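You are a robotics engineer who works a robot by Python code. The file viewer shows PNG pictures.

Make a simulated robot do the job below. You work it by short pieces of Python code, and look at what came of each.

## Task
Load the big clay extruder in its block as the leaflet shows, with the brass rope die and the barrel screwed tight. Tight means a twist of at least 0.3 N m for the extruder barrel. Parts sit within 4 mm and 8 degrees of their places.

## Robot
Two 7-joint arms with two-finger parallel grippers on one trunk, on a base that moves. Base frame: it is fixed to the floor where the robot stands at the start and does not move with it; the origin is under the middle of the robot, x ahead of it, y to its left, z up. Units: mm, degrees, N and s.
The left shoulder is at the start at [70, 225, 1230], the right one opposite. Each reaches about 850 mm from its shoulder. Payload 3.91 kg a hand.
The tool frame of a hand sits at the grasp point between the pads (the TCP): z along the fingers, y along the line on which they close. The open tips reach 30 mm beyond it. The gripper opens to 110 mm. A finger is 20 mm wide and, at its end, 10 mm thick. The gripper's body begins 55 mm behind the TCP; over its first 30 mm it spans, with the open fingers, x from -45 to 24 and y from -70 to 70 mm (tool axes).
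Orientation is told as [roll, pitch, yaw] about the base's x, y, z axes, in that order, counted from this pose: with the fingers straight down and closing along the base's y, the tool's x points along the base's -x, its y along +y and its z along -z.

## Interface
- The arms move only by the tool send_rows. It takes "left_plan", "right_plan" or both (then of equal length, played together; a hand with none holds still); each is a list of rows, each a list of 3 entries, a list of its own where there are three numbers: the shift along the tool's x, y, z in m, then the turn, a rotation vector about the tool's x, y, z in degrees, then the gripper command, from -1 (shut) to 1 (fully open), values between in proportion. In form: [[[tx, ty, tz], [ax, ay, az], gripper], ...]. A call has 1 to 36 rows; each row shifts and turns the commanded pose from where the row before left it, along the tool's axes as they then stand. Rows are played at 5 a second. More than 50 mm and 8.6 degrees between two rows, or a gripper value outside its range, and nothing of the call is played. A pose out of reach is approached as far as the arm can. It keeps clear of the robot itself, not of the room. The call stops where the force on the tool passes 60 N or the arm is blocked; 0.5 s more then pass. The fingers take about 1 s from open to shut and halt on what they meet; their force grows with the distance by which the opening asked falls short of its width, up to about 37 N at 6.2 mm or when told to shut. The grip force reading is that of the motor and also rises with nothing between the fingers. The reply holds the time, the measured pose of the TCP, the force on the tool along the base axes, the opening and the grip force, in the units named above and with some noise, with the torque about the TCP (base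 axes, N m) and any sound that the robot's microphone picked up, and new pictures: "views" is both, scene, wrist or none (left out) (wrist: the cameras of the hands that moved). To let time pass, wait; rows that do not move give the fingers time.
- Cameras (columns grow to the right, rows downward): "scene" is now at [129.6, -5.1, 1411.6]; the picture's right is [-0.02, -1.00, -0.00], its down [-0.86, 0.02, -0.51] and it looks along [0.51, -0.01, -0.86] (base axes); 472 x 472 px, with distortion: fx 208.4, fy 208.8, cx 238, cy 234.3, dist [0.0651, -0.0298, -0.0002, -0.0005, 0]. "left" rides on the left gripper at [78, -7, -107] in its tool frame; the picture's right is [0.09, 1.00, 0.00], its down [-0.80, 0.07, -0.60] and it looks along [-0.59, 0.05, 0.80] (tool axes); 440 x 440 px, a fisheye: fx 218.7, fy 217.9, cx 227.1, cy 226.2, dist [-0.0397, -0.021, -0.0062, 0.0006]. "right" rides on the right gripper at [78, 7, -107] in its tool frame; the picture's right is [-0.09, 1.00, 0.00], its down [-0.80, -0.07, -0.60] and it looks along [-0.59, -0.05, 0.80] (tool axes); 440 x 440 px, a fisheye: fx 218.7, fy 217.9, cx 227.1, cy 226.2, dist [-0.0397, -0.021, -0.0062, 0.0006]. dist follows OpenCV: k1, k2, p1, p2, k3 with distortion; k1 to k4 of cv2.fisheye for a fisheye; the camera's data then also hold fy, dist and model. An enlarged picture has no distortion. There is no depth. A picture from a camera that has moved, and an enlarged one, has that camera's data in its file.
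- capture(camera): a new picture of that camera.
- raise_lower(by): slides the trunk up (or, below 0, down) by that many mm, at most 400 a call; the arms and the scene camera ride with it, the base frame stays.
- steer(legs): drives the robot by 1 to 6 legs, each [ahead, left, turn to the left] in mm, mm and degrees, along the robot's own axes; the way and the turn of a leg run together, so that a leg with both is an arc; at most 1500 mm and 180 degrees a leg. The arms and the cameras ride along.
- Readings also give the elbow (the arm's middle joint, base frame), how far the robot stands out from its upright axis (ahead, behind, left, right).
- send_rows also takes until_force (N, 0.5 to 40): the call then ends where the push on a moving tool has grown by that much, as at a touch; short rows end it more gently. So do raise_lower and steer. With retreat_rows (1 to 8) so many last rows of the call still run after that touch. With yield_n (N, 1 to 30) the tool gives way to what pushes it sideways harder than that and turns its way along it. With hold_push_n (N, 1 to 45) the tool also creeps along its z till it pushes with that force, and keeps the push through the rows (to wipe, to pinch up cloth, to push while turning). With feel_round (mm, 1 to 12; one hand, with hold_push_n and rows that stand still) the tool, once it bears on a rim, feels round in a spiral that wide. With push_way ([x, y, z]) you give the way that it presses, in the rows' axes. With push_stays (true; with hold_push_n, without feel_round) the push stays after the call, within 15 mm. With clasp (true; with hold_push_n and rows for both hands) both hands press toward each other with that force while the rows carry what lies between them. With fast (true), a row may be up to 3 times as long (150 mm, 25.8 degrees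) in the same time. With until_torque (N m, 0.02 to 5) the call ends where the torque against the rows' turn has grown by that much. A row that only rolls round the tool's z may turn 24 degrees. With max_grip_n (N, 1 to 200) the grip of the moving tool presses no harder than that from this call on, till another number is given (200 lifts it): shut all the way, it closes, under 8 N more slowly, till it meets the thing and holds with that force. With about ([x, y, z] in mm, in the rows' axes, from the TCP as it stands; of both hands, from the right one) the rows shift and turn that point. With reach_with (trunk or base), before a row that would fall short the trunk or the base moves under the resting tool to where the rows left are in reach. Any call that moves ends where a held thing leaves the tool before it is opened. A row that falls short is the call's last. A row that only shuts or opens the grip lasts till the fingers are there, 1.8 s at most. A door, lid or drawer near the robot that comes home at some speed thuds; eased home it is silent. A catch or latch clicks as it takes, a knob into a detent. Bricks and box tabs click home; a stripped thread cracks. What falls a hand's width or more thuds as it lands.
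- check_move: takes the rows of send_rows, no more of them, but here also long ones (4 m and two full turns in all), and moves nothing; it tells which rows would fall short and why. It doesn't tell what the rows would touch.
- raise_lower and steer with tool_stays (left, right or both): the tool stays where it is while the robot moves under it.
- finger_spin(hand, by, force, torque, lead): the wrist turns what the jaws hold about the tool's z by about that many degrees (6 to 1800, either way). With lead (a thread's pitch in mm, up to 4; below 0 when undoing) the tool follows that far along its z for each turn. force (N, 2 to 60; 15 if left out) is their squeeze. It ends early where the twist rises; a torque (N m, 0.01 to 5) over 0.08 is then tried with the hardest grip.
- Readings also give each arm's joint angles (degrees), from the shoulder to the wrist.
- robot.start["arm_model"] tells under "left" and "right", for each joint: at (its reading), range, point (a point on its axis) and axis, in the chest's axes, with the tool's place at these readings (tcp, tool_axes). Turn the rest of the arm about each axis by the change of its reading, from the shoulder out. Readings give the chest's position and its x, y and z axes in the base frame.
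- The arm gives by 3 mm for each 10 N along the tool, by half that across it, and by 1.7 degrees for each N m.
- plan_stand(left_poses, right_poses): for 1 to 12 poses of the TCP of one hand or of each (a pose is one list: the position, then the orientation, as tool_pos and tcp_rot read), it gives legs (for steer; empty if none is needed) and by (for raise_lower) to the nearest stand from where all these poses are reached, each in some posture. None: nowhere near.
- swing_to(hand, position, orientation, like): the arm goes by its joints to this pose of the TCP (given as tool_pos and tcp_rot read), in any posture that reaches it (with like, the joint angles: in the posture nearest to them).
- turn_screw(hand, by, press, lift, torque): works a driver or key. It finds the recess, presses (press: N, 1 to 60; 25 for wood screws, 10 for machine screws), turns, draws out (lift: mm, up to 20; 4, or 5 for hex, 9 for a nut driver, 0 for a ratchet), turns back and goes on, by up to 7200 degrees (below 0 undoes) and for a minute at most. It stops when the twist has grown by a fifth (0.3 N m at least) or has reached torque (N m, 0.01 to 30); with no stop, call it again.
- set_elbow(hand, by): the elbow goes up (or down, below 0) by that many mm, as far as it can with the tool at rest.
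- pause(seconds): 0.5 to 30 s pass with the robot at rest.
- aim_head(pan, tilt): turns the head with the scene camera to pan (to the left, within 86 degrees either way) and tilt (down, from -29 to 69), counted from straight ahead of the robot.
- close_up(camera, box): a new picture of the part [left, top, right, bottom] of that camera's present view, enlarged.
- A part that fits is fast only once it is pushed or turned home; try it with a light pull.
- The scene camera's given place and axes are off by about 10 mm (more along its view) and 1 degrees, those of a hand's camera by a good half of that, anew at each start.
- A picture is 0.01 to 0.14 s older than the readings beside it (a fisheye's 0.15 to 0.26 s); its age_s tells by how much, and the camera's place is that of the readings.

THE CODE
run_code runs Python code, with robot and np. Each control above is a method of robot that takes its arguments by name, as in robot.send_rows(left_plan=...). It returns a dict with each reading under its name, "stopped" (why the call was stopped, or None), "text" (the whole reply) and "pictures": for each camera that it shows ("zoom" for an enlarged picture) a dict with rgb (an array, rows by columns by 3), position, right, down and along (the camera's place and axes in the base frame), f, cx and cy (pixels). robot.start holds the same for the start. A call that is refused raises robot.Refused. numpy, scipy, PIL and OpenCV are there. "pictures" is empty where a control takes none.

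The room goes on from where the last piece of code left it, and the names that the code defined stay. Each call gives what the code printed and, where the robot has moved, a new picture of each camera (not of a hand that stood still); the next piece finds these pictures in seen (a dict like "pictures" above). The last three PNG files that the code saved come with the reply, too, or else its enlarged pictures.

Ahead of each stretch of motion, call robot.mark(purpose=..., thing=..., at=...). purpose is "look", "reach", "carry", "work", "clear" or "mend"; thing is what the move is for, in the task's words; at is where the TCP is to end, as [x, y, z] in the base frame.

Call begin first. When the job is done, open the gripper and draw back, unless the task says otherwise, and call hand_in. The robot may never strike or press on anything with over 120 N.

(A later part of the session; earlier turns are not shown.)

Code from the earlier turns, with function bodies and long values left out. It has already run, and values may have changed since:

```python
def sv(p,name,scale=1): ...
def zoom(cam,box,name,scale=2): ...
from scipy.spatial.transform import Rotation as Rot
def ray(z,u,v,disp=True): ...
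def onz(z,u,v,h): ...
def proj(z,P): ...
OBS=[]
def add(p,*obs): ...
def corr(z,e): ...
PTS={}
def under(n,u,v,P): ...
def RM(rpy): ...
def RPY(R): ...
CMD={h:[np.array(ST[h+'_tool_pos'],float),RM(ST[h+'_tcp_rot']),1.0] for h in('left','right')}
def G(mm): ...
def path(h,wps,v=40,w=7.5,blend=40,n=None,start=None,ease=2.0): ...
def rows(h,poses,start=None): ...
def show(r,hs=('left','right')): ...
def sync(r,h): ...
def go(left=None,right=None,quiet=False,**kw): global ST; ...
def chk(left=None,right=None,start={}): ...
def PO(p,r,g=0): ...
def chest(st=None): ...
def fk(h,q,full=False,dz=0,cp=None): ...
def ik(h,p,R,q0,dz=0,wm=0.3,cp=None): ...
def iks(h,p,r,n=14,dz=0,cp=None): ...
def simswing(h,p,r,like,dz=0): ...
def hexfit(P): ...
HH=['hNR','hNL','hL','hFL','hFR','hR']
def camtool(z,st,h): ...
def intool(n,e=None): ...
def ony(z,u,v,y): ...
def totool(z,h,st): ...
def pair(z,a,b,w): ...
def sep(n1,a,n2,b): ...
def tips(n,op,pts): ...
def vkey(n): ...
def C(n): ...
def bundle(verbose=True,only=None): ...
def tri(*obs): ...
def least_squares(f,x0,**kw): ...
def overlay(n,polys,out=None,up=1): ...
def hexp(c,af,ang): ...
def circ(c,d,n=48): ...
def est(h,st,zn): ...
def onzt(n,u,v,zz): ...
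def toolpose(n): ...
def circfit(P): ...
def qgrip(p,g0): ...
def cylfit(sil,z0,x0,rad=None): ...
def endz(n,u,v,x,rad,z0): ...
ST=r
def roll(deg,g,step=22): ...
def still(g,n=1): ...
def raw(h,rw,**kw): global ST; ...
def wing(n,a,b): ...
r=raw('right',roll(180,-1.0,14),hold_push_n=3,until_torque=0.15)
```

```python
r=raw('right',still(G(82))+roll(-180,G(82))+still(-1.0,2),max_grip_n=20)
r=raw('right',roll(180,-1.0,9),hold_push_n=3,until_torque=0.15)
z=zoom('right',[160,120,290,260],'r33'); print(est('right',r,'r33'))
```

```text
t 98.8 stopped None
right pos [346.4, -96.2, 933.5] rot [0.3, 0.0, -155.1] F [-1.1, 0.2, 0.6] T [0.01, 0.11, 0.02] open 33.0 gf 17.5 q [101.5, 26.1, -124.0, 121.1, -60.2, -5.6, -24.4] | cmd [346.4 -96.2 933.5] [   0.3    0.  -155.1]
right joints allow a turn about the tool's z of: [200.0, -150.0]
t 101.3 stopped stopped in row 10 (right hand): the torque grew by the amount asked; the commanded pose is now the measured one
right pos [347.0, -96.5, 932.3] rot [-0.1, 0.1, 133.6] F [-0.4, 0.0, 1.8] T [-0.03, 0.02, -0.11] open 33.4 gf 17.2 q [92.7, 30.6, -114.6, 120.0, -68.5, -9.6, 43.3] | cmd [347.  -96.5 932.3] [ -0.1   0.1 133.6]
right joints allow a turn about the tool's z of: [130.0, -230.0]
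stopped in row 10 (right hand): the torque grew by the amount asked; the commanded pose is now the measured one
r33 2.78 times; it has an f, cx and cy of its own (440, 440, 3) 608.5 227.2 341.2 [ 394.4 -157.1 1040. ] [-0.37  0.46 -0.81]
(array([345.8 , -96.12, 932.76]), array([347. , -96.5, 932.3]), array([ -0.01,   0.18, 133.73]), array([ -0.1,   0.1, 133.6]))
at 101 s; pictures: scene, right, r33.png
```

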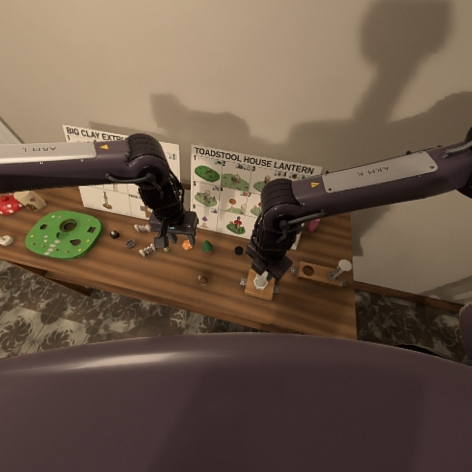

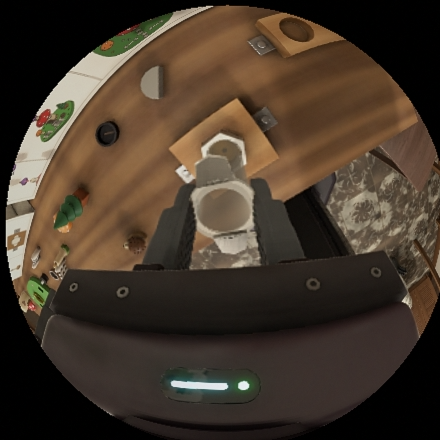

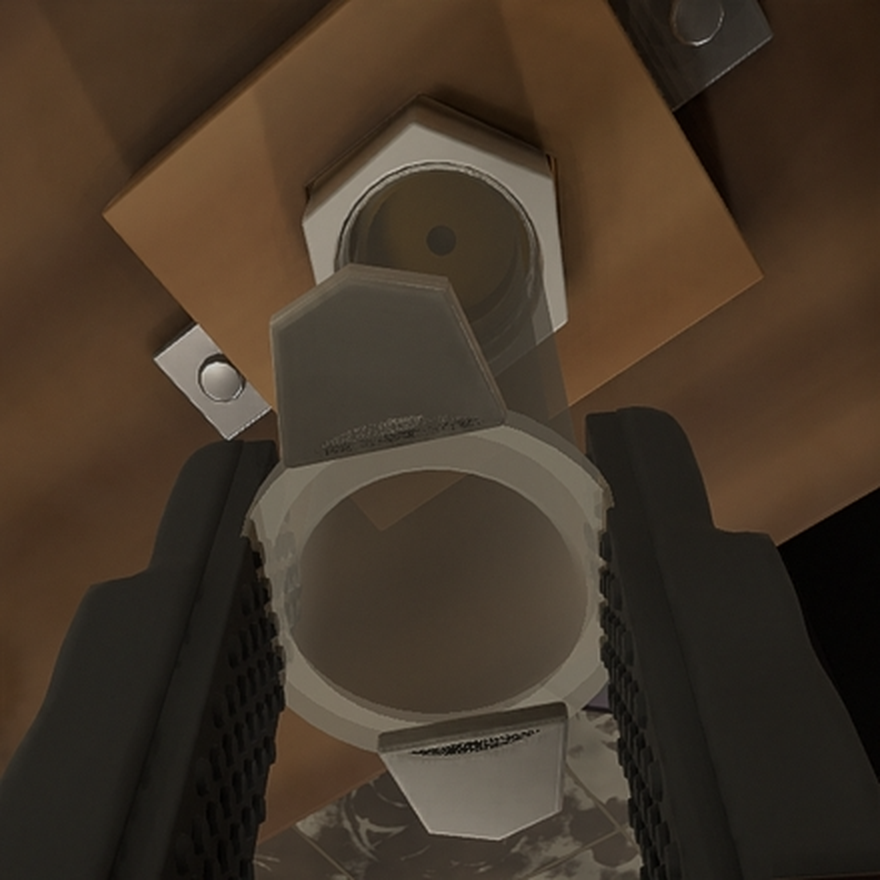

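```python
r=raw('right',still(-1.0,2)+[[[0,0,0],[0,0,0.6],-1.0]]*24,max_grip_n=30,until_torque=0.5)
print(r['text'])
z=zoom('right',[160,120,290,260],'r34')
```

```text
t 108.6 stopped None
right pos [347.1, -96.5, 932.8] rot [-0.2, -0.3, 120.7] F [1.5, 0.9, -0.5] T [0.06, -0.08, 0.45] open 32.7 gf 29.2 q [91.2, 31.7, -112.8, 120.0, -69.7, -10.2, 55.6] | cmd [347.1 -96.5 932.8] [ -0.2  -0.3 120.7]
right joints allow a turn about the tool's z of: [120.0, -240.0]
time: 108.6
left_tool_pos: [441.2, 138.2, 958.3]
left_tcp_rot: [-0.4, -0.4, -8.4]
left_force: [-0.6, 0.4, 0.4]
left_torque: [0.0, 0.01, -0.04]
left_opening: 44.1
left_grip_force: 0.0
left_joint angles: [92.5, 37.0, -107.4, 105.9, -73.6, -2.8, 149.8]
left_elbow: [321.5, 389.9, 1305.8]
right_tool_pos: [347.1, -96.5, 932.8]
right_tcp_rot: [-0.2, -0.3, 120.7]
right_force: [1.5, 0.9, -0.5]
right_torque: [0.06, -0.08, 0.45]
right_opening: 32.7
right_grip_force: 29.2
right_joint angles: [91.2, 31.7, -112.8, 120.0, -69.7, -10.2, 55.6]
right_elbow: [337.0, -368.6, 1297.6]
right joints allow a turn about the tool's z of: [120.0, -240.0]
trunk travel left (down, up): [-795.0, 145.0]
robot x, y, heading: [-1.9, -0.3, -0.3]
stands out: [495.0, 265.0, 462.0, 439.0]
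chest position: [5.2, 0.3, 1298.6]
chest axes: [[1.0, 0.0001, -0.0044], [-0.0001, 1.0, -0.0004], [0.0044, 0.0004, 1.0]]
head pan, tilt: [-1.3, 59.4]
r34 2.78 times; it has an f, cx and cy of its own (440, 440, 3) 608.5 227.2 341.2 [ 380.2 -166.4 1038.7] [-0.26  0.54 -0.8 ]
at 109 s; pictures: scene, right, r34.png
```

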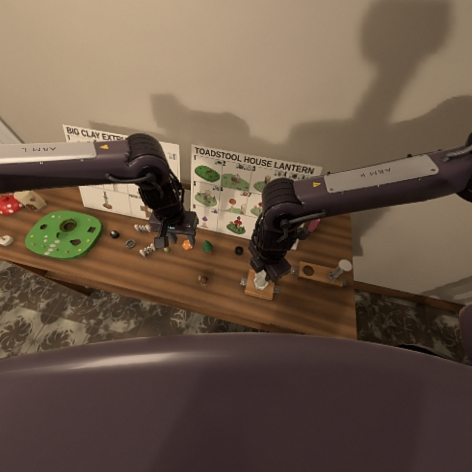

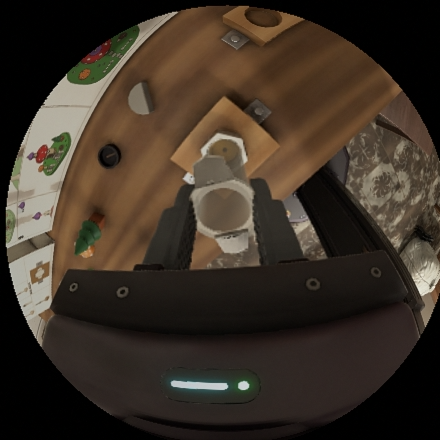

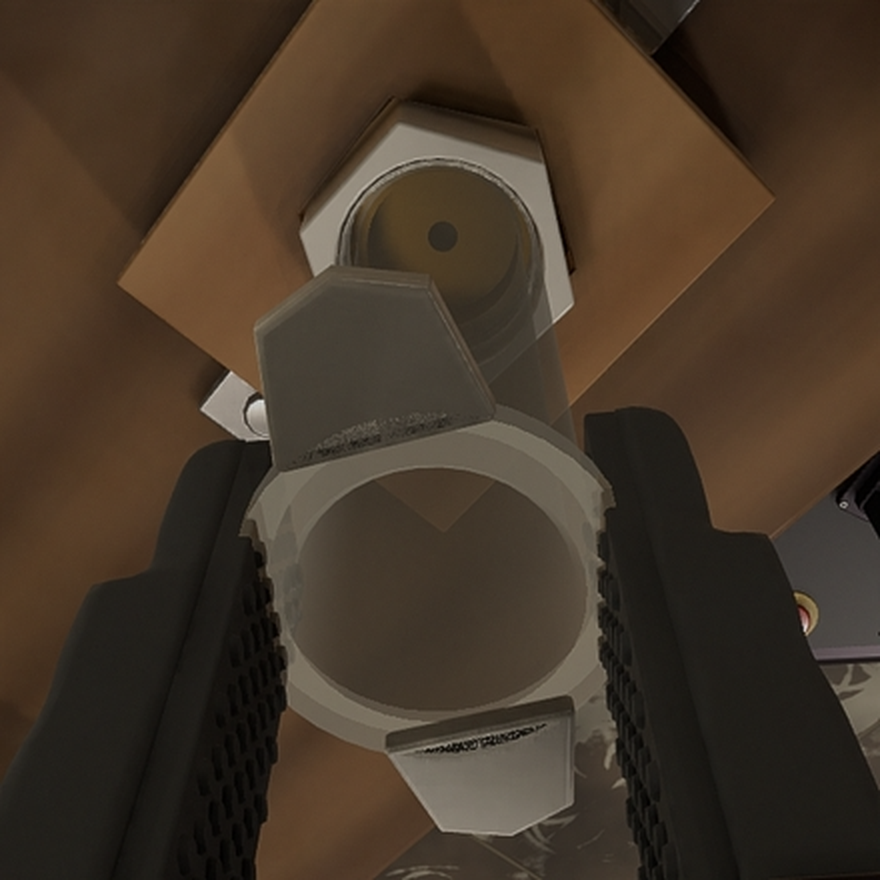

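```python
ST23=ST
tp,tR=toolpose('r34'); print(tp,RPY(tR))
w=wing('r34',(334,277),(514,836)); print(w)
a,b=onz(C('r34'),334,277,923),onz(C('r34'),514,836,923); print('wings',np.degrees(np.arctan2(*(a-b)[1::-1])),(a+b)/2,np.linalg.norm(a-b))
nt=[onz(C('r34'),u,v,820) for u,v in[(300,235),(397,121),(543,157),(574,303)]]; cn=(nt[0]+nt[3])/2
print(cn,[round(float(np.degrees(np.arctan2(*(p_-cn)[1::-1]))%60),1) for p_ in nt],np.linalg.norm(nt[0]-nt[3]))
print([onz(C('r34'),u,v,805.4) for u,v in[(118,283),(775,198)]],PTS['bFL'],PTS['bNR'])
zoom('left',[42,100,74,136],'l21'); zoom('scene',[232,252,288,308],'s16')
```

```text
[346.5  -95.27 931.99] [ -0.15  -0.2  120.66]
(array([0.57, 0.26, 8.25]), np.float64(-9.888674194629296))
wings -49.478389408248944 [346.35 -95.41 923.  ] 68.37511019607935
[347.48 -96.04 820.  ] [11.8, 11.3, 12.6, 11.8] 47.930933623051295
[array([397.6 , -64.08, 805.4 ]), array([ 297.69, -128.75,  805.4 ])] [397.1  -63.29 805.18] [ 297.37 -129.23  805.59]
l21 1.28 times; it has an f, cx and cy of its own (440, 440, 3) 280.8 602.0 602.0 [ 362.7  144.3 1064.4] [ 0.6  -0.04 -0.8 ]
s16 8.45 times; it has an f, cx and cy of its own (472, 472, 3) 1760.4 50.8 -147.0 [ 131.4   -1.  1481.1] [ 0.5  -0.01 -0.86]
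at 109 s; pictures: l21.png, s16.png
```

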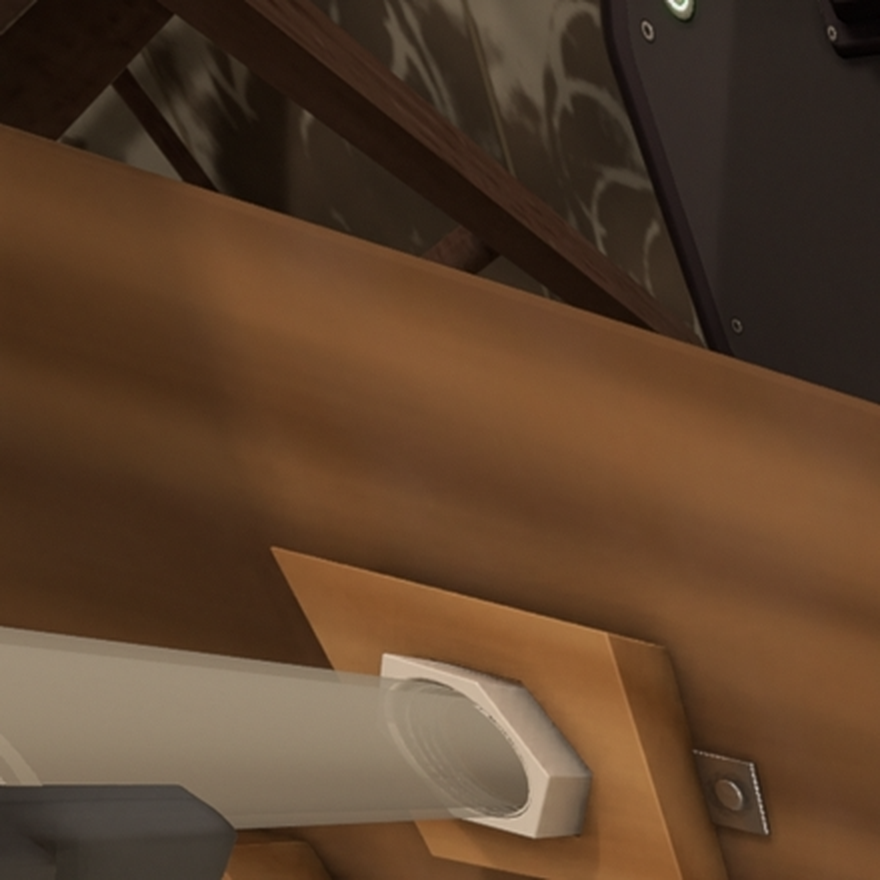

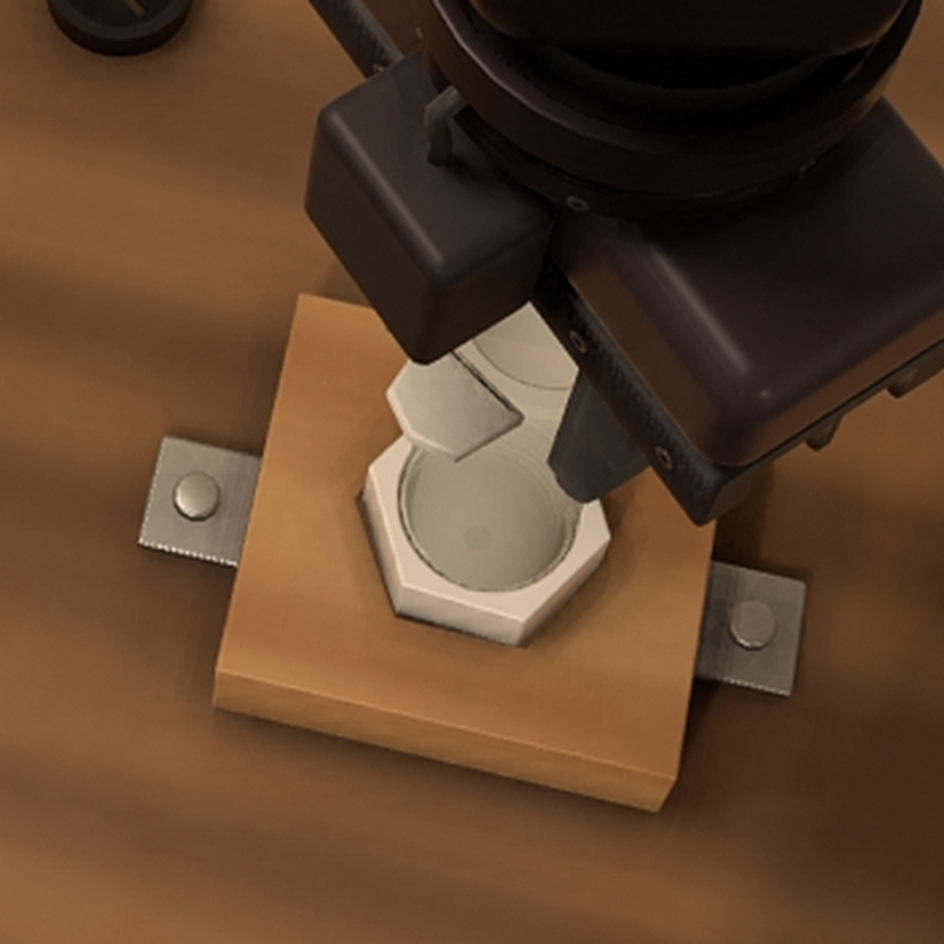

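```python
robot.mark(purpose="work",thing="extruder barrel",at=[347,-96,948])
rw=[[[0,0,0],[0,0,-1.7],-1.0]]*2+[[[0,0,-d/1000],[0,0,0],-1.0] for d in (2,3.5,4,4,2.5)]
r=raw('right',rw,until_force=8)
if not r['stopped']:
    r=raw('right',roll(60,-1.0,15)); ST24=r
    zoom('left',[42,100,74,136],'l22'); zoom('right',[180,100,270,190],'r35'); zoom('scene',[232,252,288,308],'s17')
```

```text
t 110.4 stopped None
right pos [347.3, -96.5, 948.2] rot [-0.2, -0.3, 123.0] F [-0.2, -0.2, -0.6] T [0.0, 0.0, 0.01] open 32.6 gf 28.3 q [93.9, 31.9, -112.4, 121.6, -70.4, -7.8, 54.9] | cmd [347.3 -96.5 948.2] [ -0.2  -0.3 123. ]
right joints allow a turn about the tool's z of: [120.0, -240.0]
t 111.8 stopped None
right pos [346.8, -96.1, 949.8] rot [0.1, 0.0, 62.9] F [-0.1, 0.3, -1.4] T [-0.04, -0.02, 0.0] open 32.6 gf 28.5 q [91.5, 32.2, -110.1, 121.0, -72.6, -8.8, 114.3] | cmd [346.8 -96.1 949.8] [ 0.1  0.  62.9]
right joints allow a turn about the tool's z of: [60.0, -300.0]
l22 1.28 times; it has an f, cx and cy of its own (440, 440, 3) 280.8 602.0 602.0 [ 362.7  143.9 1064.5] [ 0.6  -0.04 -0.8 ]
r35 3.90 times; it has an f, cx and cy of its own (440, 440, 3) 854.0 229.9 583.3 [ 306.8 -162.  1056.3] [ 0.32  0.5  -0.8 ]
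s17 8.45 times; it has an f, cx and cy of its own (472, 472, 3) 1760.4 50.8 -147.0 [ 131.2   -1.6 1483.1] [ 0.5  -0.01 -0.86]
at 112 s; pictures: scene, right, l22.png, r35.png, s17.png
```

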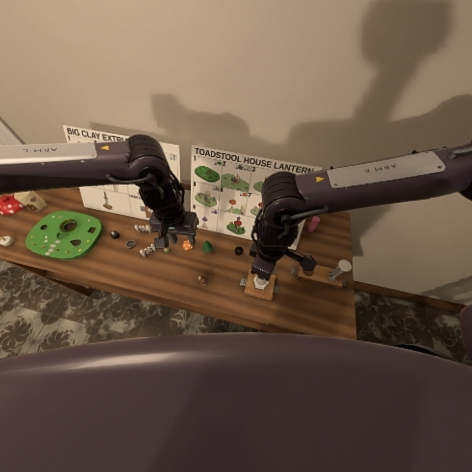

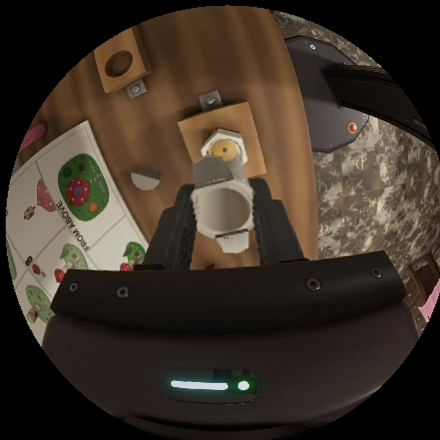

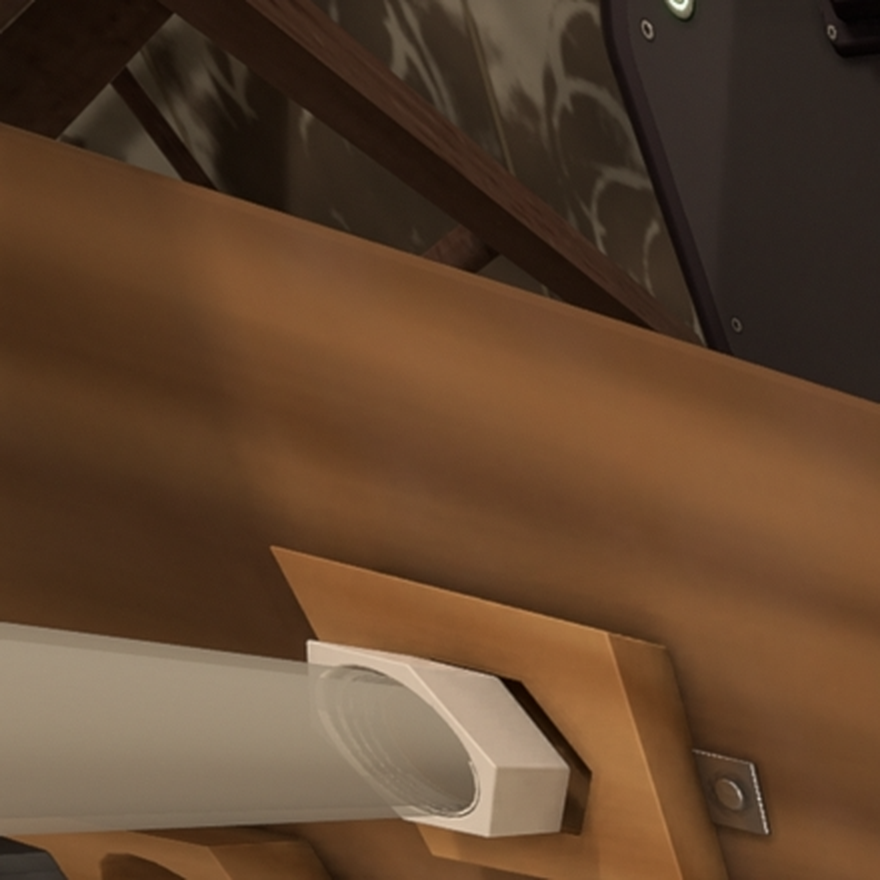

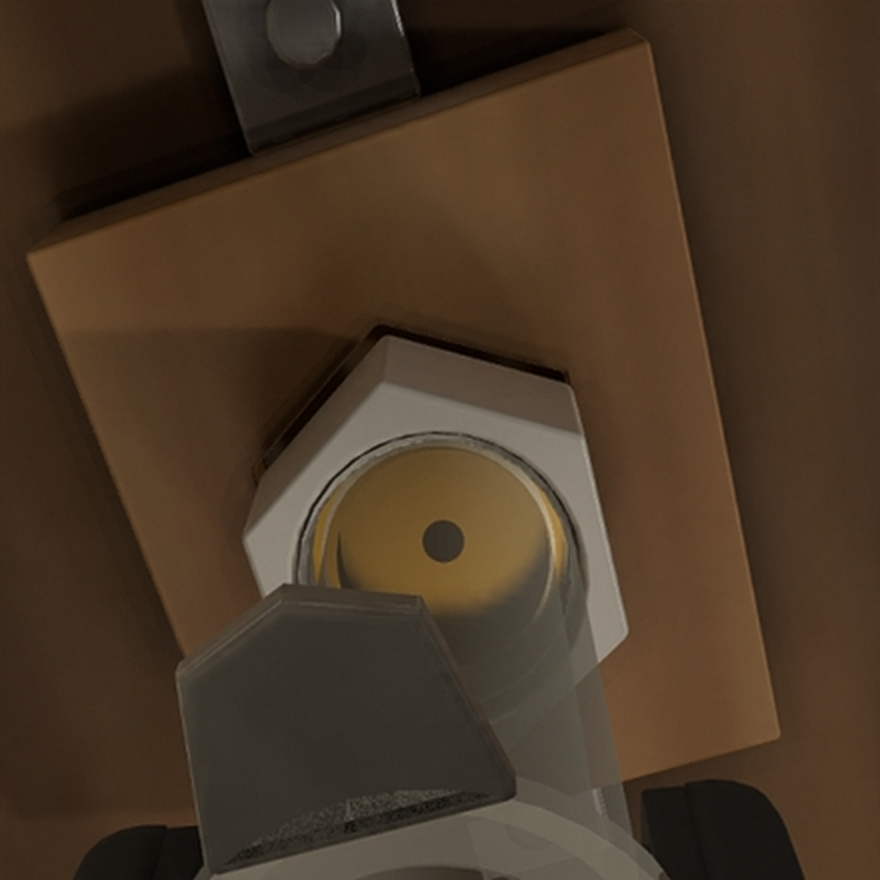

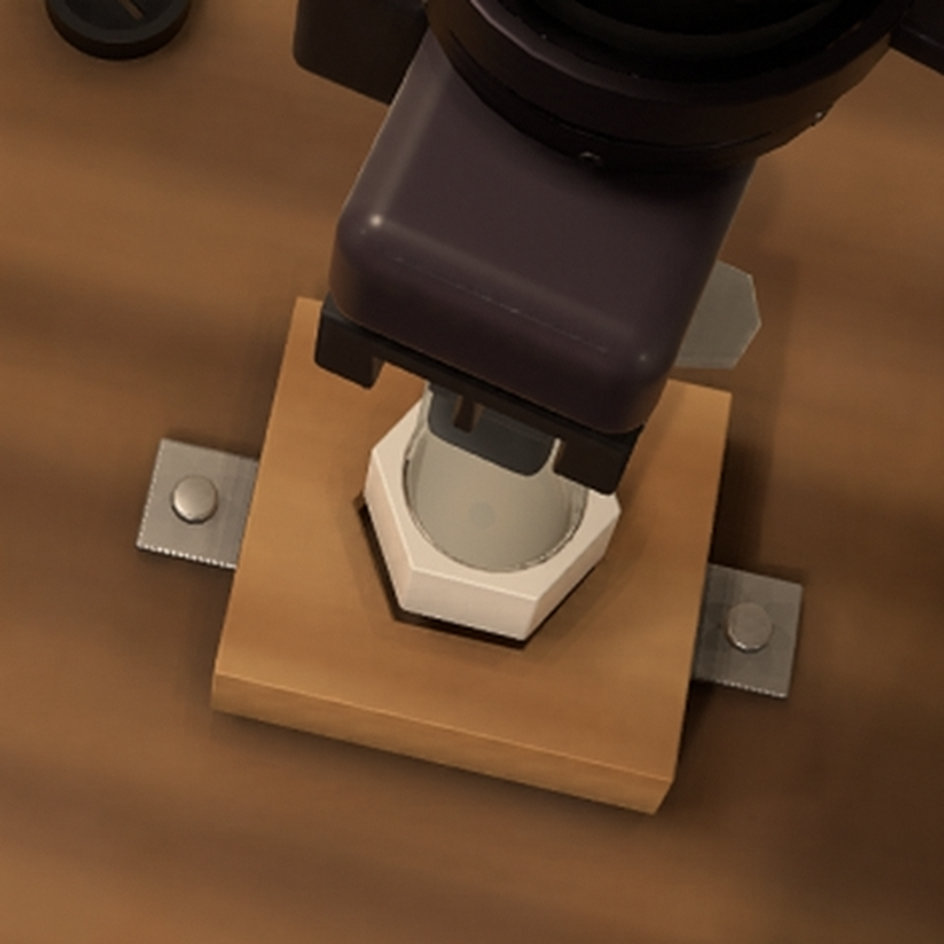

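```python
for p_,u,v in [('bFR',27,257),('bNR',650,42),('bNL',780,737),('hR',379,325),('hNR',568,371)]: add(p_,('r35',u,v))
for p_,u,v in [('bNR',270,546),('bNL',607,631),('hL',592,773)]: add(p_,('l22',u,v))
for p_,u,v in [('bFL',298,297),('bNL',215,672),('bNR',673,779),('bFR',731,393),('hNR',524,649),('hNL',395,619)]: add(p_,('s17',u,v))
add('qR',('r35',385,382),('s17',622,508)); add('qNR',('r35',586,437),('s17',539,597),('l22',307,641)); add('qNL',('r35',628,634),('s17',414,568),('l22',408,665)); add('qL',('s17',371,450),('l22',495,768))
add('qFL',('l22',488,837)); OBS.pop()
bundle(verbose=False)
for k in('qR','qNR','qNL','qL'): print(k,PTS[k])
cn=(PTS['qR']+PTS['qL'])/2; print(cn,(PTS['qR']+PTS['qNL']-PTS['qNR']),hexfit([PTS[n] for n in HH]))
d=PTS['qL']-PTS['qR']; print(np.degrees(np.arctan2(d[1],d[0])))
nt=[onz(C('r35'),u,v,cn[2]) for u,v in[(244,541),(385,382),(586,437),(628,634)]]; c2=(nt[0]+nt[3])/2; print(c2,[round(float(np.degrees(np.arctan2(*(p_-c2)[1::-1]))%60),1) for p_ in nt])
print(toolpose('r35')[0])
```

```text
qR [ 339.27 -119.58  839.64]
qNR [ 323.29 -102.26  837.74]
qNL [329.84 -79.51 837.62]
qL [352.9  -73.14 838.05]
[346.09 -96.36 838.85] [345.82 -96.83 839.52] (array([347.2, -96.4, 805.4]), 'AF', np.float64(43.5), 'corner ang', np.float64(14.6))
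73.63648097701557
[346.43 -96.82 838.85] [14.5, 12.6, 13.6, 14.5]
[347.74 -95.06 948.79]
at 112 s; pictures: none, as the robot has not moved
```

```python
robot.mark(purpose="carry",thing="extruder barrel",at=[347,-96,932])
p0,R_,_=CMD['right']; Rt=Rot.from_euler('z',0.8,degrees=True).as_matrix()@R_
p=[(p0+[0.9,0.2,-d],Rt,-1.0) for d in (1,3,5,7,9.5,12,14,16,18,20)]
r=go(right=p,until_force=5); ST25=r
zoom('left',[42,100,74,136],'l23'); zoom('right',[180,100,270,190],'r36'); print(est('right',r,'r36'))
```

```text
t 113.3 stopped stopped in row 5 (right hand): the force on the tool changed by as much as was asked; the commanded pose now lies on the row's line, as far along as the tool got
right pos [349.6, -95.7, 943.5] rot [0.1, -0.1, 63.5] F [0.7, 0.0, -1.5] T [0.02, 0.0, -0.02] open 32.6 gf 28.6 q [90.8, 31.9, -110.4, 120.2, -72.1, -9.5, 113.3] | cmd [349.6 -95.7 943.5] [ 0.1 -0.1 63.5]
right joints allow a turn about the tool's z of: [60.0, -300.0]
stopped in row 5 (right hand): the force on the tool changed by as much as was asked; the commanded pose now lies on the row's line, as far along as the tool got
l23 1.28 times; it has an f, cx and cy of its own (440, 440, 3) 280.8 602.0 602.0 [ 362.8  144.  1064.3] [ 0.6  -0.04 -0.8 ]
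r36 3.90 times; it has an f, cx and cy of its own (440, 440, 3) 854.0 229.9 583.3 [ 307.3 -162.1 1050. ] [ 0.31  0.51 -0.8 ]
(array([348.07, -95.33, 942.94]), array([349.6, -95.7, 943.5]), array([ 0.21,  0.03, 63.44]), array([ 0.1, -0.1, 63.5]))
at 113 s; pictures: scene, right, l23.png, r36.png
```

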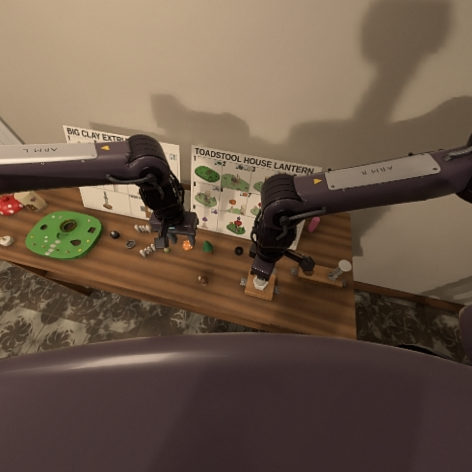

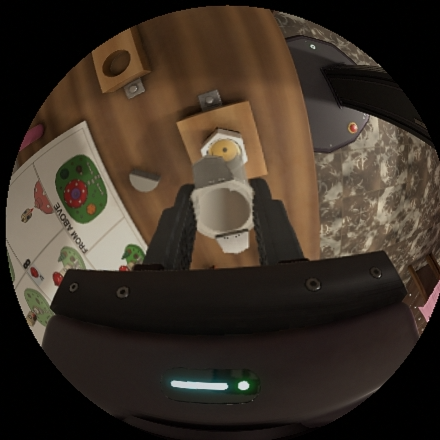

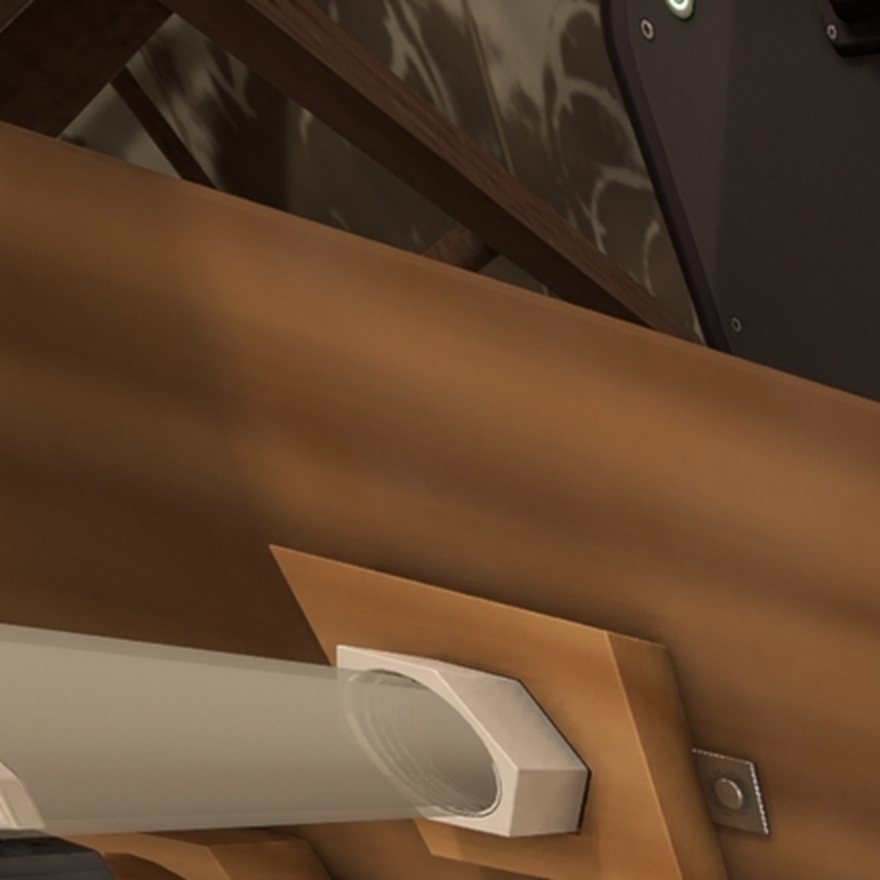

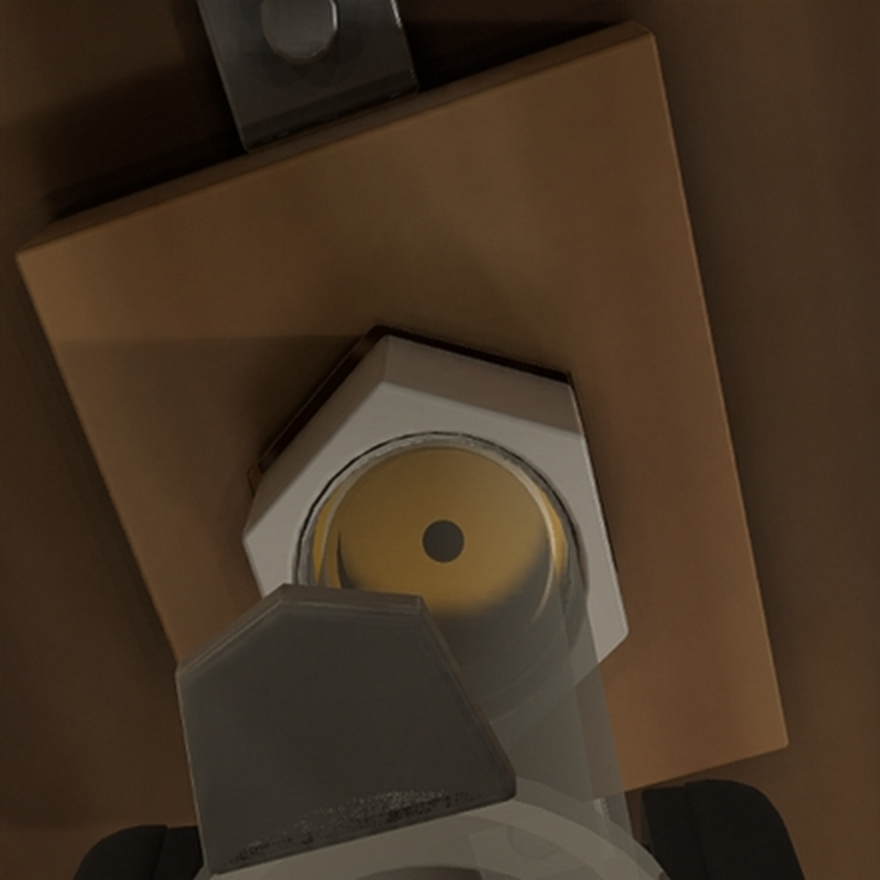

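```python
p0,Rt,_=CMD['right']
p=[(p0+[0.1,-1.0,-d],Rt,-1.0) for d in (-0.3,1,3,5,7,9,11,12.5,14)]
r=go(right=p,until_force=5); ST26=r
zoom('left',[42,100,74,136],'l24'); zoom('right',[180,100,270,190],'r37'); print(est('right',r,'r37'))
```

```text
t 115.7 stopped stopped in row 9 (right hand): the force on the tool changed by as much as was asked; the commanded pose now lies on the row's line, as far along as the tool got
right pos [347.7, -96.0, 931.8] rot [0.1, -0.1, 63.5] F [0.2, 0.7, -0.1] T [-0.02, -0.01, -0.02] open 32.6 gf 28.6 q [89.4, 31.8, -111.2, 119.1, -71.1, -10.8, 112.1] | cmd [347.7 -96.  931.8] [ 0.1 -0.1 63.5]
right joints allow a turn about the tool's z of: [60.0, -300.0]
stopped in row 9 (right hand): the force on the tool changed by as much as was asked; the commanded pose now lies on the row's line, as far along as the tool got
l24 1.28 times; it has an f, cx and cy of its own (440, 440, 3) 280.8 602.0 602.0 [ 362.7  144.  1064.4] [ 0.6  -0.04 -0.8 ]
r37 3.90 times; it has an f, cx and cy of its own (440, 440, 3) 854.0 229.9 583.3 [ 307.9 -163.2 1040. ] [ 0.31  0.51 -0.8 ]
(array([348.75, -96.52, 932.92]), array([347.7, -96. , 931.8]), array([ 0.18,  0.05, 63.4 ]), array([ 0.1, -0.1, 63.5]))
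at 116 s; pictures: scene, right, l24.png, r37.png
```

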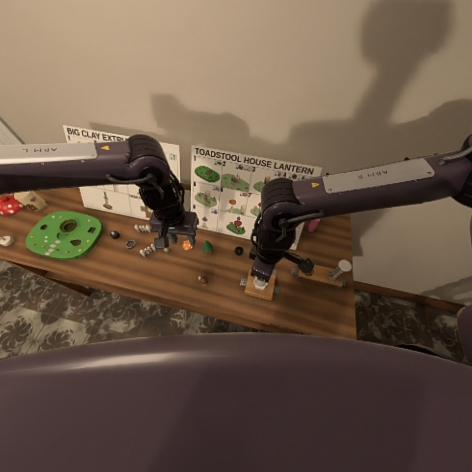

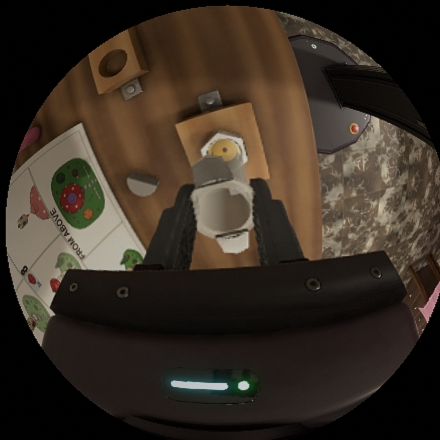

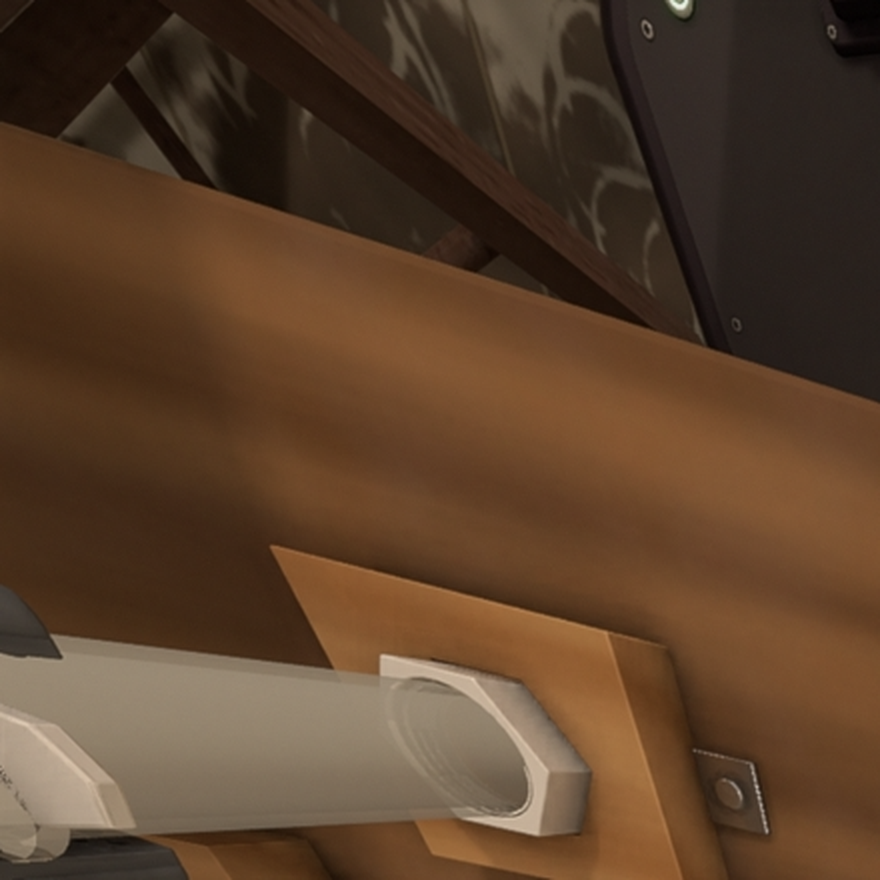

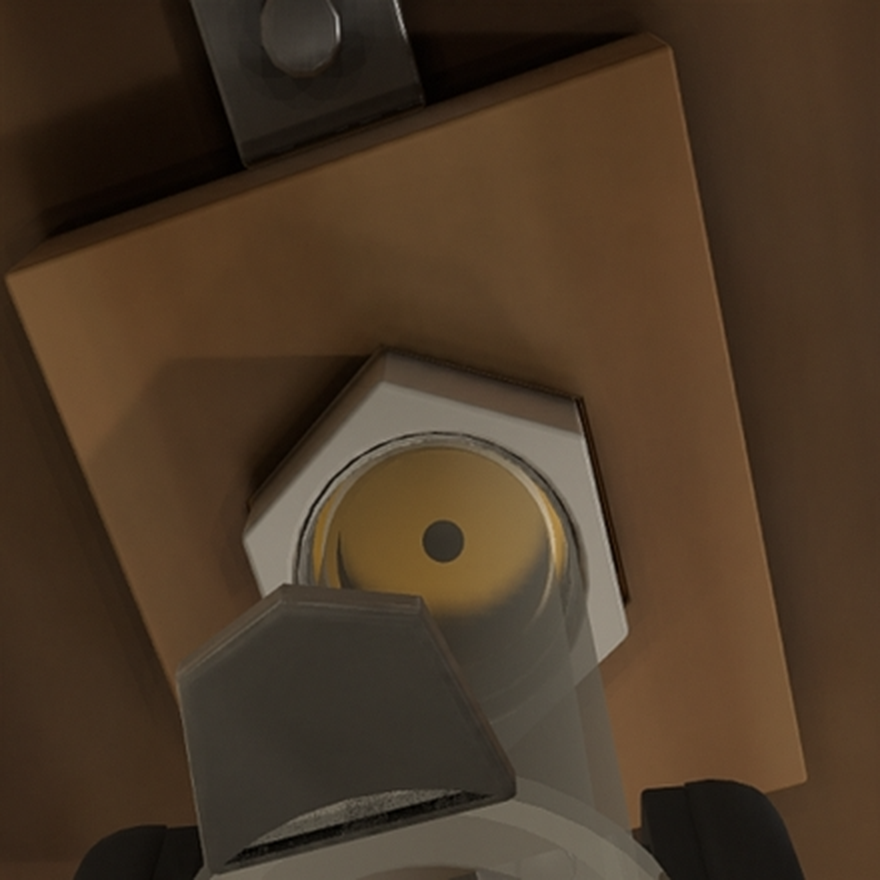

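```python
L0=PTS['leaf2R'].copy()
lb=onz(C('s5'),36,656,786); e_=(L0-lb); e_[2]=0; e_/=np.linalg.norm(e_); nb=np.array([-e_[1],e_[0],0])
o,d=ray(C('s5'),860,265); top=o+d*((L0-o)@e_)/(d@e_); print(e_,L0,top,onz(C('r7'),188,677,781),(onz(C('r7'),188,677,781)-L0)@e_)
up=nb*.5+np.array([0,0,.866])
LEAF=np.array([L0+up*a-e_*b for a in np.arange(0,312,6) for b in np.r_[np.arange(0,60,6),np.arange(60,900,20)]])
BOX=[((-10,10),(-45,45),(-55,31)),((-28,28),(-66,66),(-120,-55)),((-58,-24),(-22,22),(-115,-60)),((-45,45),(-45,45),(-240,-110)),((55,105),(-15,30),(-135,-85))]
def clear(poses,pts):
    best=(1e9,)
    for k,(p_,R_,_) in enumerate(poses):
        q=(pts-p_)@R_
        for j,b in enumerate(BOX):
            b=np.array(b); dd=np.linalg.norm(np.maximum(0,np.maximum(b[:,0]-q,q-b[:,1])),axis=1).min()
            if dd<best[0]: best=(round(float(dd),1),k,j)
    return best
RODP=np.array([[364.5+18.5*np.cos(a),-339.7+18.5*np.sin(a),z] for a in np.arange(0,6.3,.5) for z in(903,880,850)])
Rc=RM([0,0,74.5])@Rot.from_euler('y',-17,degrees=True).as_matrix(); print(RPY(Rc))
clay=PTS['clay'].copy(); print(clay)
gp=clay+[0,0,-7]-Rc[:,2]*23
p0=CMD['right'][0]
p=path('right',[(p0+[0,0,45],None,G(56)),([430,-300,985],Rc,G(50)),(gp+[-25,-12,75],Rc,G(46)),(gp+[0,0,38],Rc,G(46))],v=40,blend=35,ease=2.5,start=(p0,CMD['right'][1],G(56)))
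print(len(p),gp,clear(p+[(gp,Rc,0)],LEAF),clear(p,RODP))
chk(right=p+[(gp,Rc,0),(gp+[-20,-10,160],Rc,0),(np.array([347.2,-96.4,1030])-Rc[:,2]*23,Rc,0),(np.array([347.2,-96.4,930])-Rc[:,2]*23,Rc,0)])
```

```text
[-0.28 -0.96  0.  ] [ 477.54 -241.34  785.92] [ 625.19 -284.13 1043.49] [ 663.34 -294.82  781.  ] -0.3515213596506036
[  0.  -17.   74.5]
[ 567.51 -316.06  856.49]
14 [ 565.71 -322.54  871.48] (15.5, 13, 2) (61.8, 8, 0)
every row is in reach
at 116 s; pictures: scene
```

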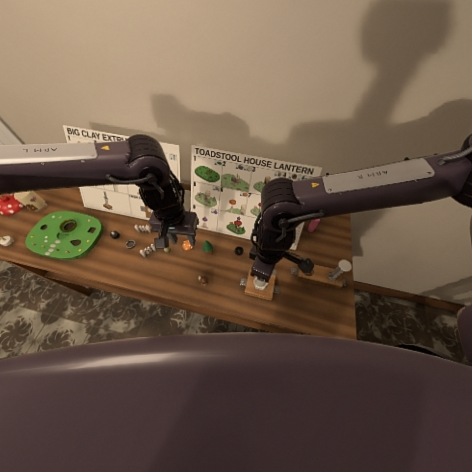

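```python
print([onz(C('l10'),u,v,780).round(0) for u,v in[(604,835),(660,720),(745,610),(880,497)]])
print([onz(C('l10'),u,v,797).round(0) for u,v in[(677,880),(720,792),(880,648)]])
print([onz(C('l3'),u,v,780).round(0) for u,v in[(617,690),(630,630),(660,590),(740,520),(800,470),(880,418)]])
print(PTS['pist'],PTS['stud'],PTS['star'],PTS['f3'],PTS['f4'])
print('top disc',circfit([onz(C('l10'),u,v,799.3) for u,v in[(412,672),(591,620),(530,577),(470,716),(450,605)]]))
print('bottom',circfit([onz(C('l10'),u,v,782) for u,v in[(362,610),(470,524),(400,550),(525,545)]]))
```

```text
[array([601., 500., 780.]), array([575., 493., 780.]), array([552., 493., 780.]), array([528., 501., 780.])]
[array([597., 501., 797.]), array([578., 495., 797.]), array([546., 502., 797.])]
[array([614., 510., 780.]), array([583., 492., 780.]), array([564., 491., 780.]), array([530., 502., 780.]), array([508., 510., 780.]), array([485., 525., 780.])]
[555.42 438.11 799.48] [556.32 439.18 808.45] [516.86 374.14 789.92] [577.96 355.15 821.55] [576.28 315.36 821.29]
top disc (array([555.99, 438.14, 799.3 ]), np.float64(27.11), array([-0.26,  0.03, -0.2 ,  0.1 ,  0.33]))
bottom (array([556.19, 438.56, 782.  ]), np.float64(26.62), array([-0.06, -0.15,  0.14,  0.07]))
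at 116 s; pictures: none, as the robot has not moved
```

```python
robot.mark(purpose="clear",thing="extruder barrel",at=[348,-96,977])
p0,Rt,_=CMD['right']
r=go(right=[(p0,Rt,G(56))],quiet=True); print(r['right_opening'],r['right_force'])
robot.mark(purpose="reach",thing="clay",at=[float(x) for x in gp])
p=[(a,b,G(56) if i<5 else G(46)) for i,(a,b,_) in enumerate(p)]
p=path('right',[(p0+[0,0,45],None,None),([430,-300,985],Rc,None),(gp+[-25,-12,75],Rc,None),(gp+[0,0,38],Rc,None)],v=38,blend=35,ease=3)
p=[(a,b,G(56) if i<5 else G(46)) for i,(a,b,_) in enumerate(p)]
CMD['left'][0]=np.array([441.2,137.4,958.5]);CMD['left'][1]=RM([-0.3,-0.3,-8.4])
pl=path('left',[([545,420,915],[0,0,0],None),([556,438.3,858],None,None)],v=38,blend=45,ease=3,n=len(p))
r=go(left=pl,right=p); ST27=r
zoom('right',[160,110,290,250],'r38'); zoom('left',[175,125,285,235],'l25'); zoom('scene',[232,240,292,308],'s18')
print(est('right',r,'r38'),est('left',r,'l25'))
```

```text
55.7 [-0.2, 0.1, -1.0]
t 120.4 stopped None
left pos [556.7, 439.1, 858.6] rot [-0.3, -0.1, 0.1] F [0.5, 0.1, -0.5] T [-0.03, -0.01, -0.04] open 44.1 gf 0.1 q [81.1, 44.1, -116.4, 51.0, -59.3, 14.6, 102.6] | cmd [556.  438.3 858. ] [0. 0. 0.]
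right pos [565.9, -321.5, 913.1] rot [0.2, -17.1, 74.4] F [-0.3, 0.3, -0.1] T [0.0, -0.03, -0.03] open 45.6 gf 0.0 q [89.8, 49.3, -117.2, 71.4, -52.1, 21.2, 42.4] | cmd [ 565.7 -322.5  909.5] [  0.  -17.   74.5]
left joints allow a turn about the tool's z of: [290.0, -80.0]
right joints allow a turn about the tool's z of: [140.0, -230.0]
r38 2.71 times; it has an f, cx and cy of its own (440, 440, 3) 592.9 227.2 372.4 [ 531.5 -420.5  993.2] [ 0.26  0.76 -0.59]
l25 3.56 times; it has an f, cx and cy of its own (440, 440, 3) 778.9 207.6 407.5 [479.4 433.1 964.1] [ 0.59  0.05 -0.8 ]
s18 7.00 times; it has an f, cx and cy of its own (472, 472, 3) 1458.7 68.8 -39.6 [ 132.1   -1.5 1482.4] [ 0.5  -0.01 -0.86]
(array([ 566.33, -320.2 ,  913.77]), array([ 565.9, -321.5,  913.1]), array([  0.1 , -17.06,  74.53]), array([  0.2, -17.1,  74.4])) (array([557.74, 439.7 , 857.33]), array([556.7, 439.1, 858.6]), array([-0.25, -0.19,  0.04]), array([-0.3, -0.1,  0.1]))
at 120 s; pictures: scene, right, left, r38.png, l25.png, s18.png
```

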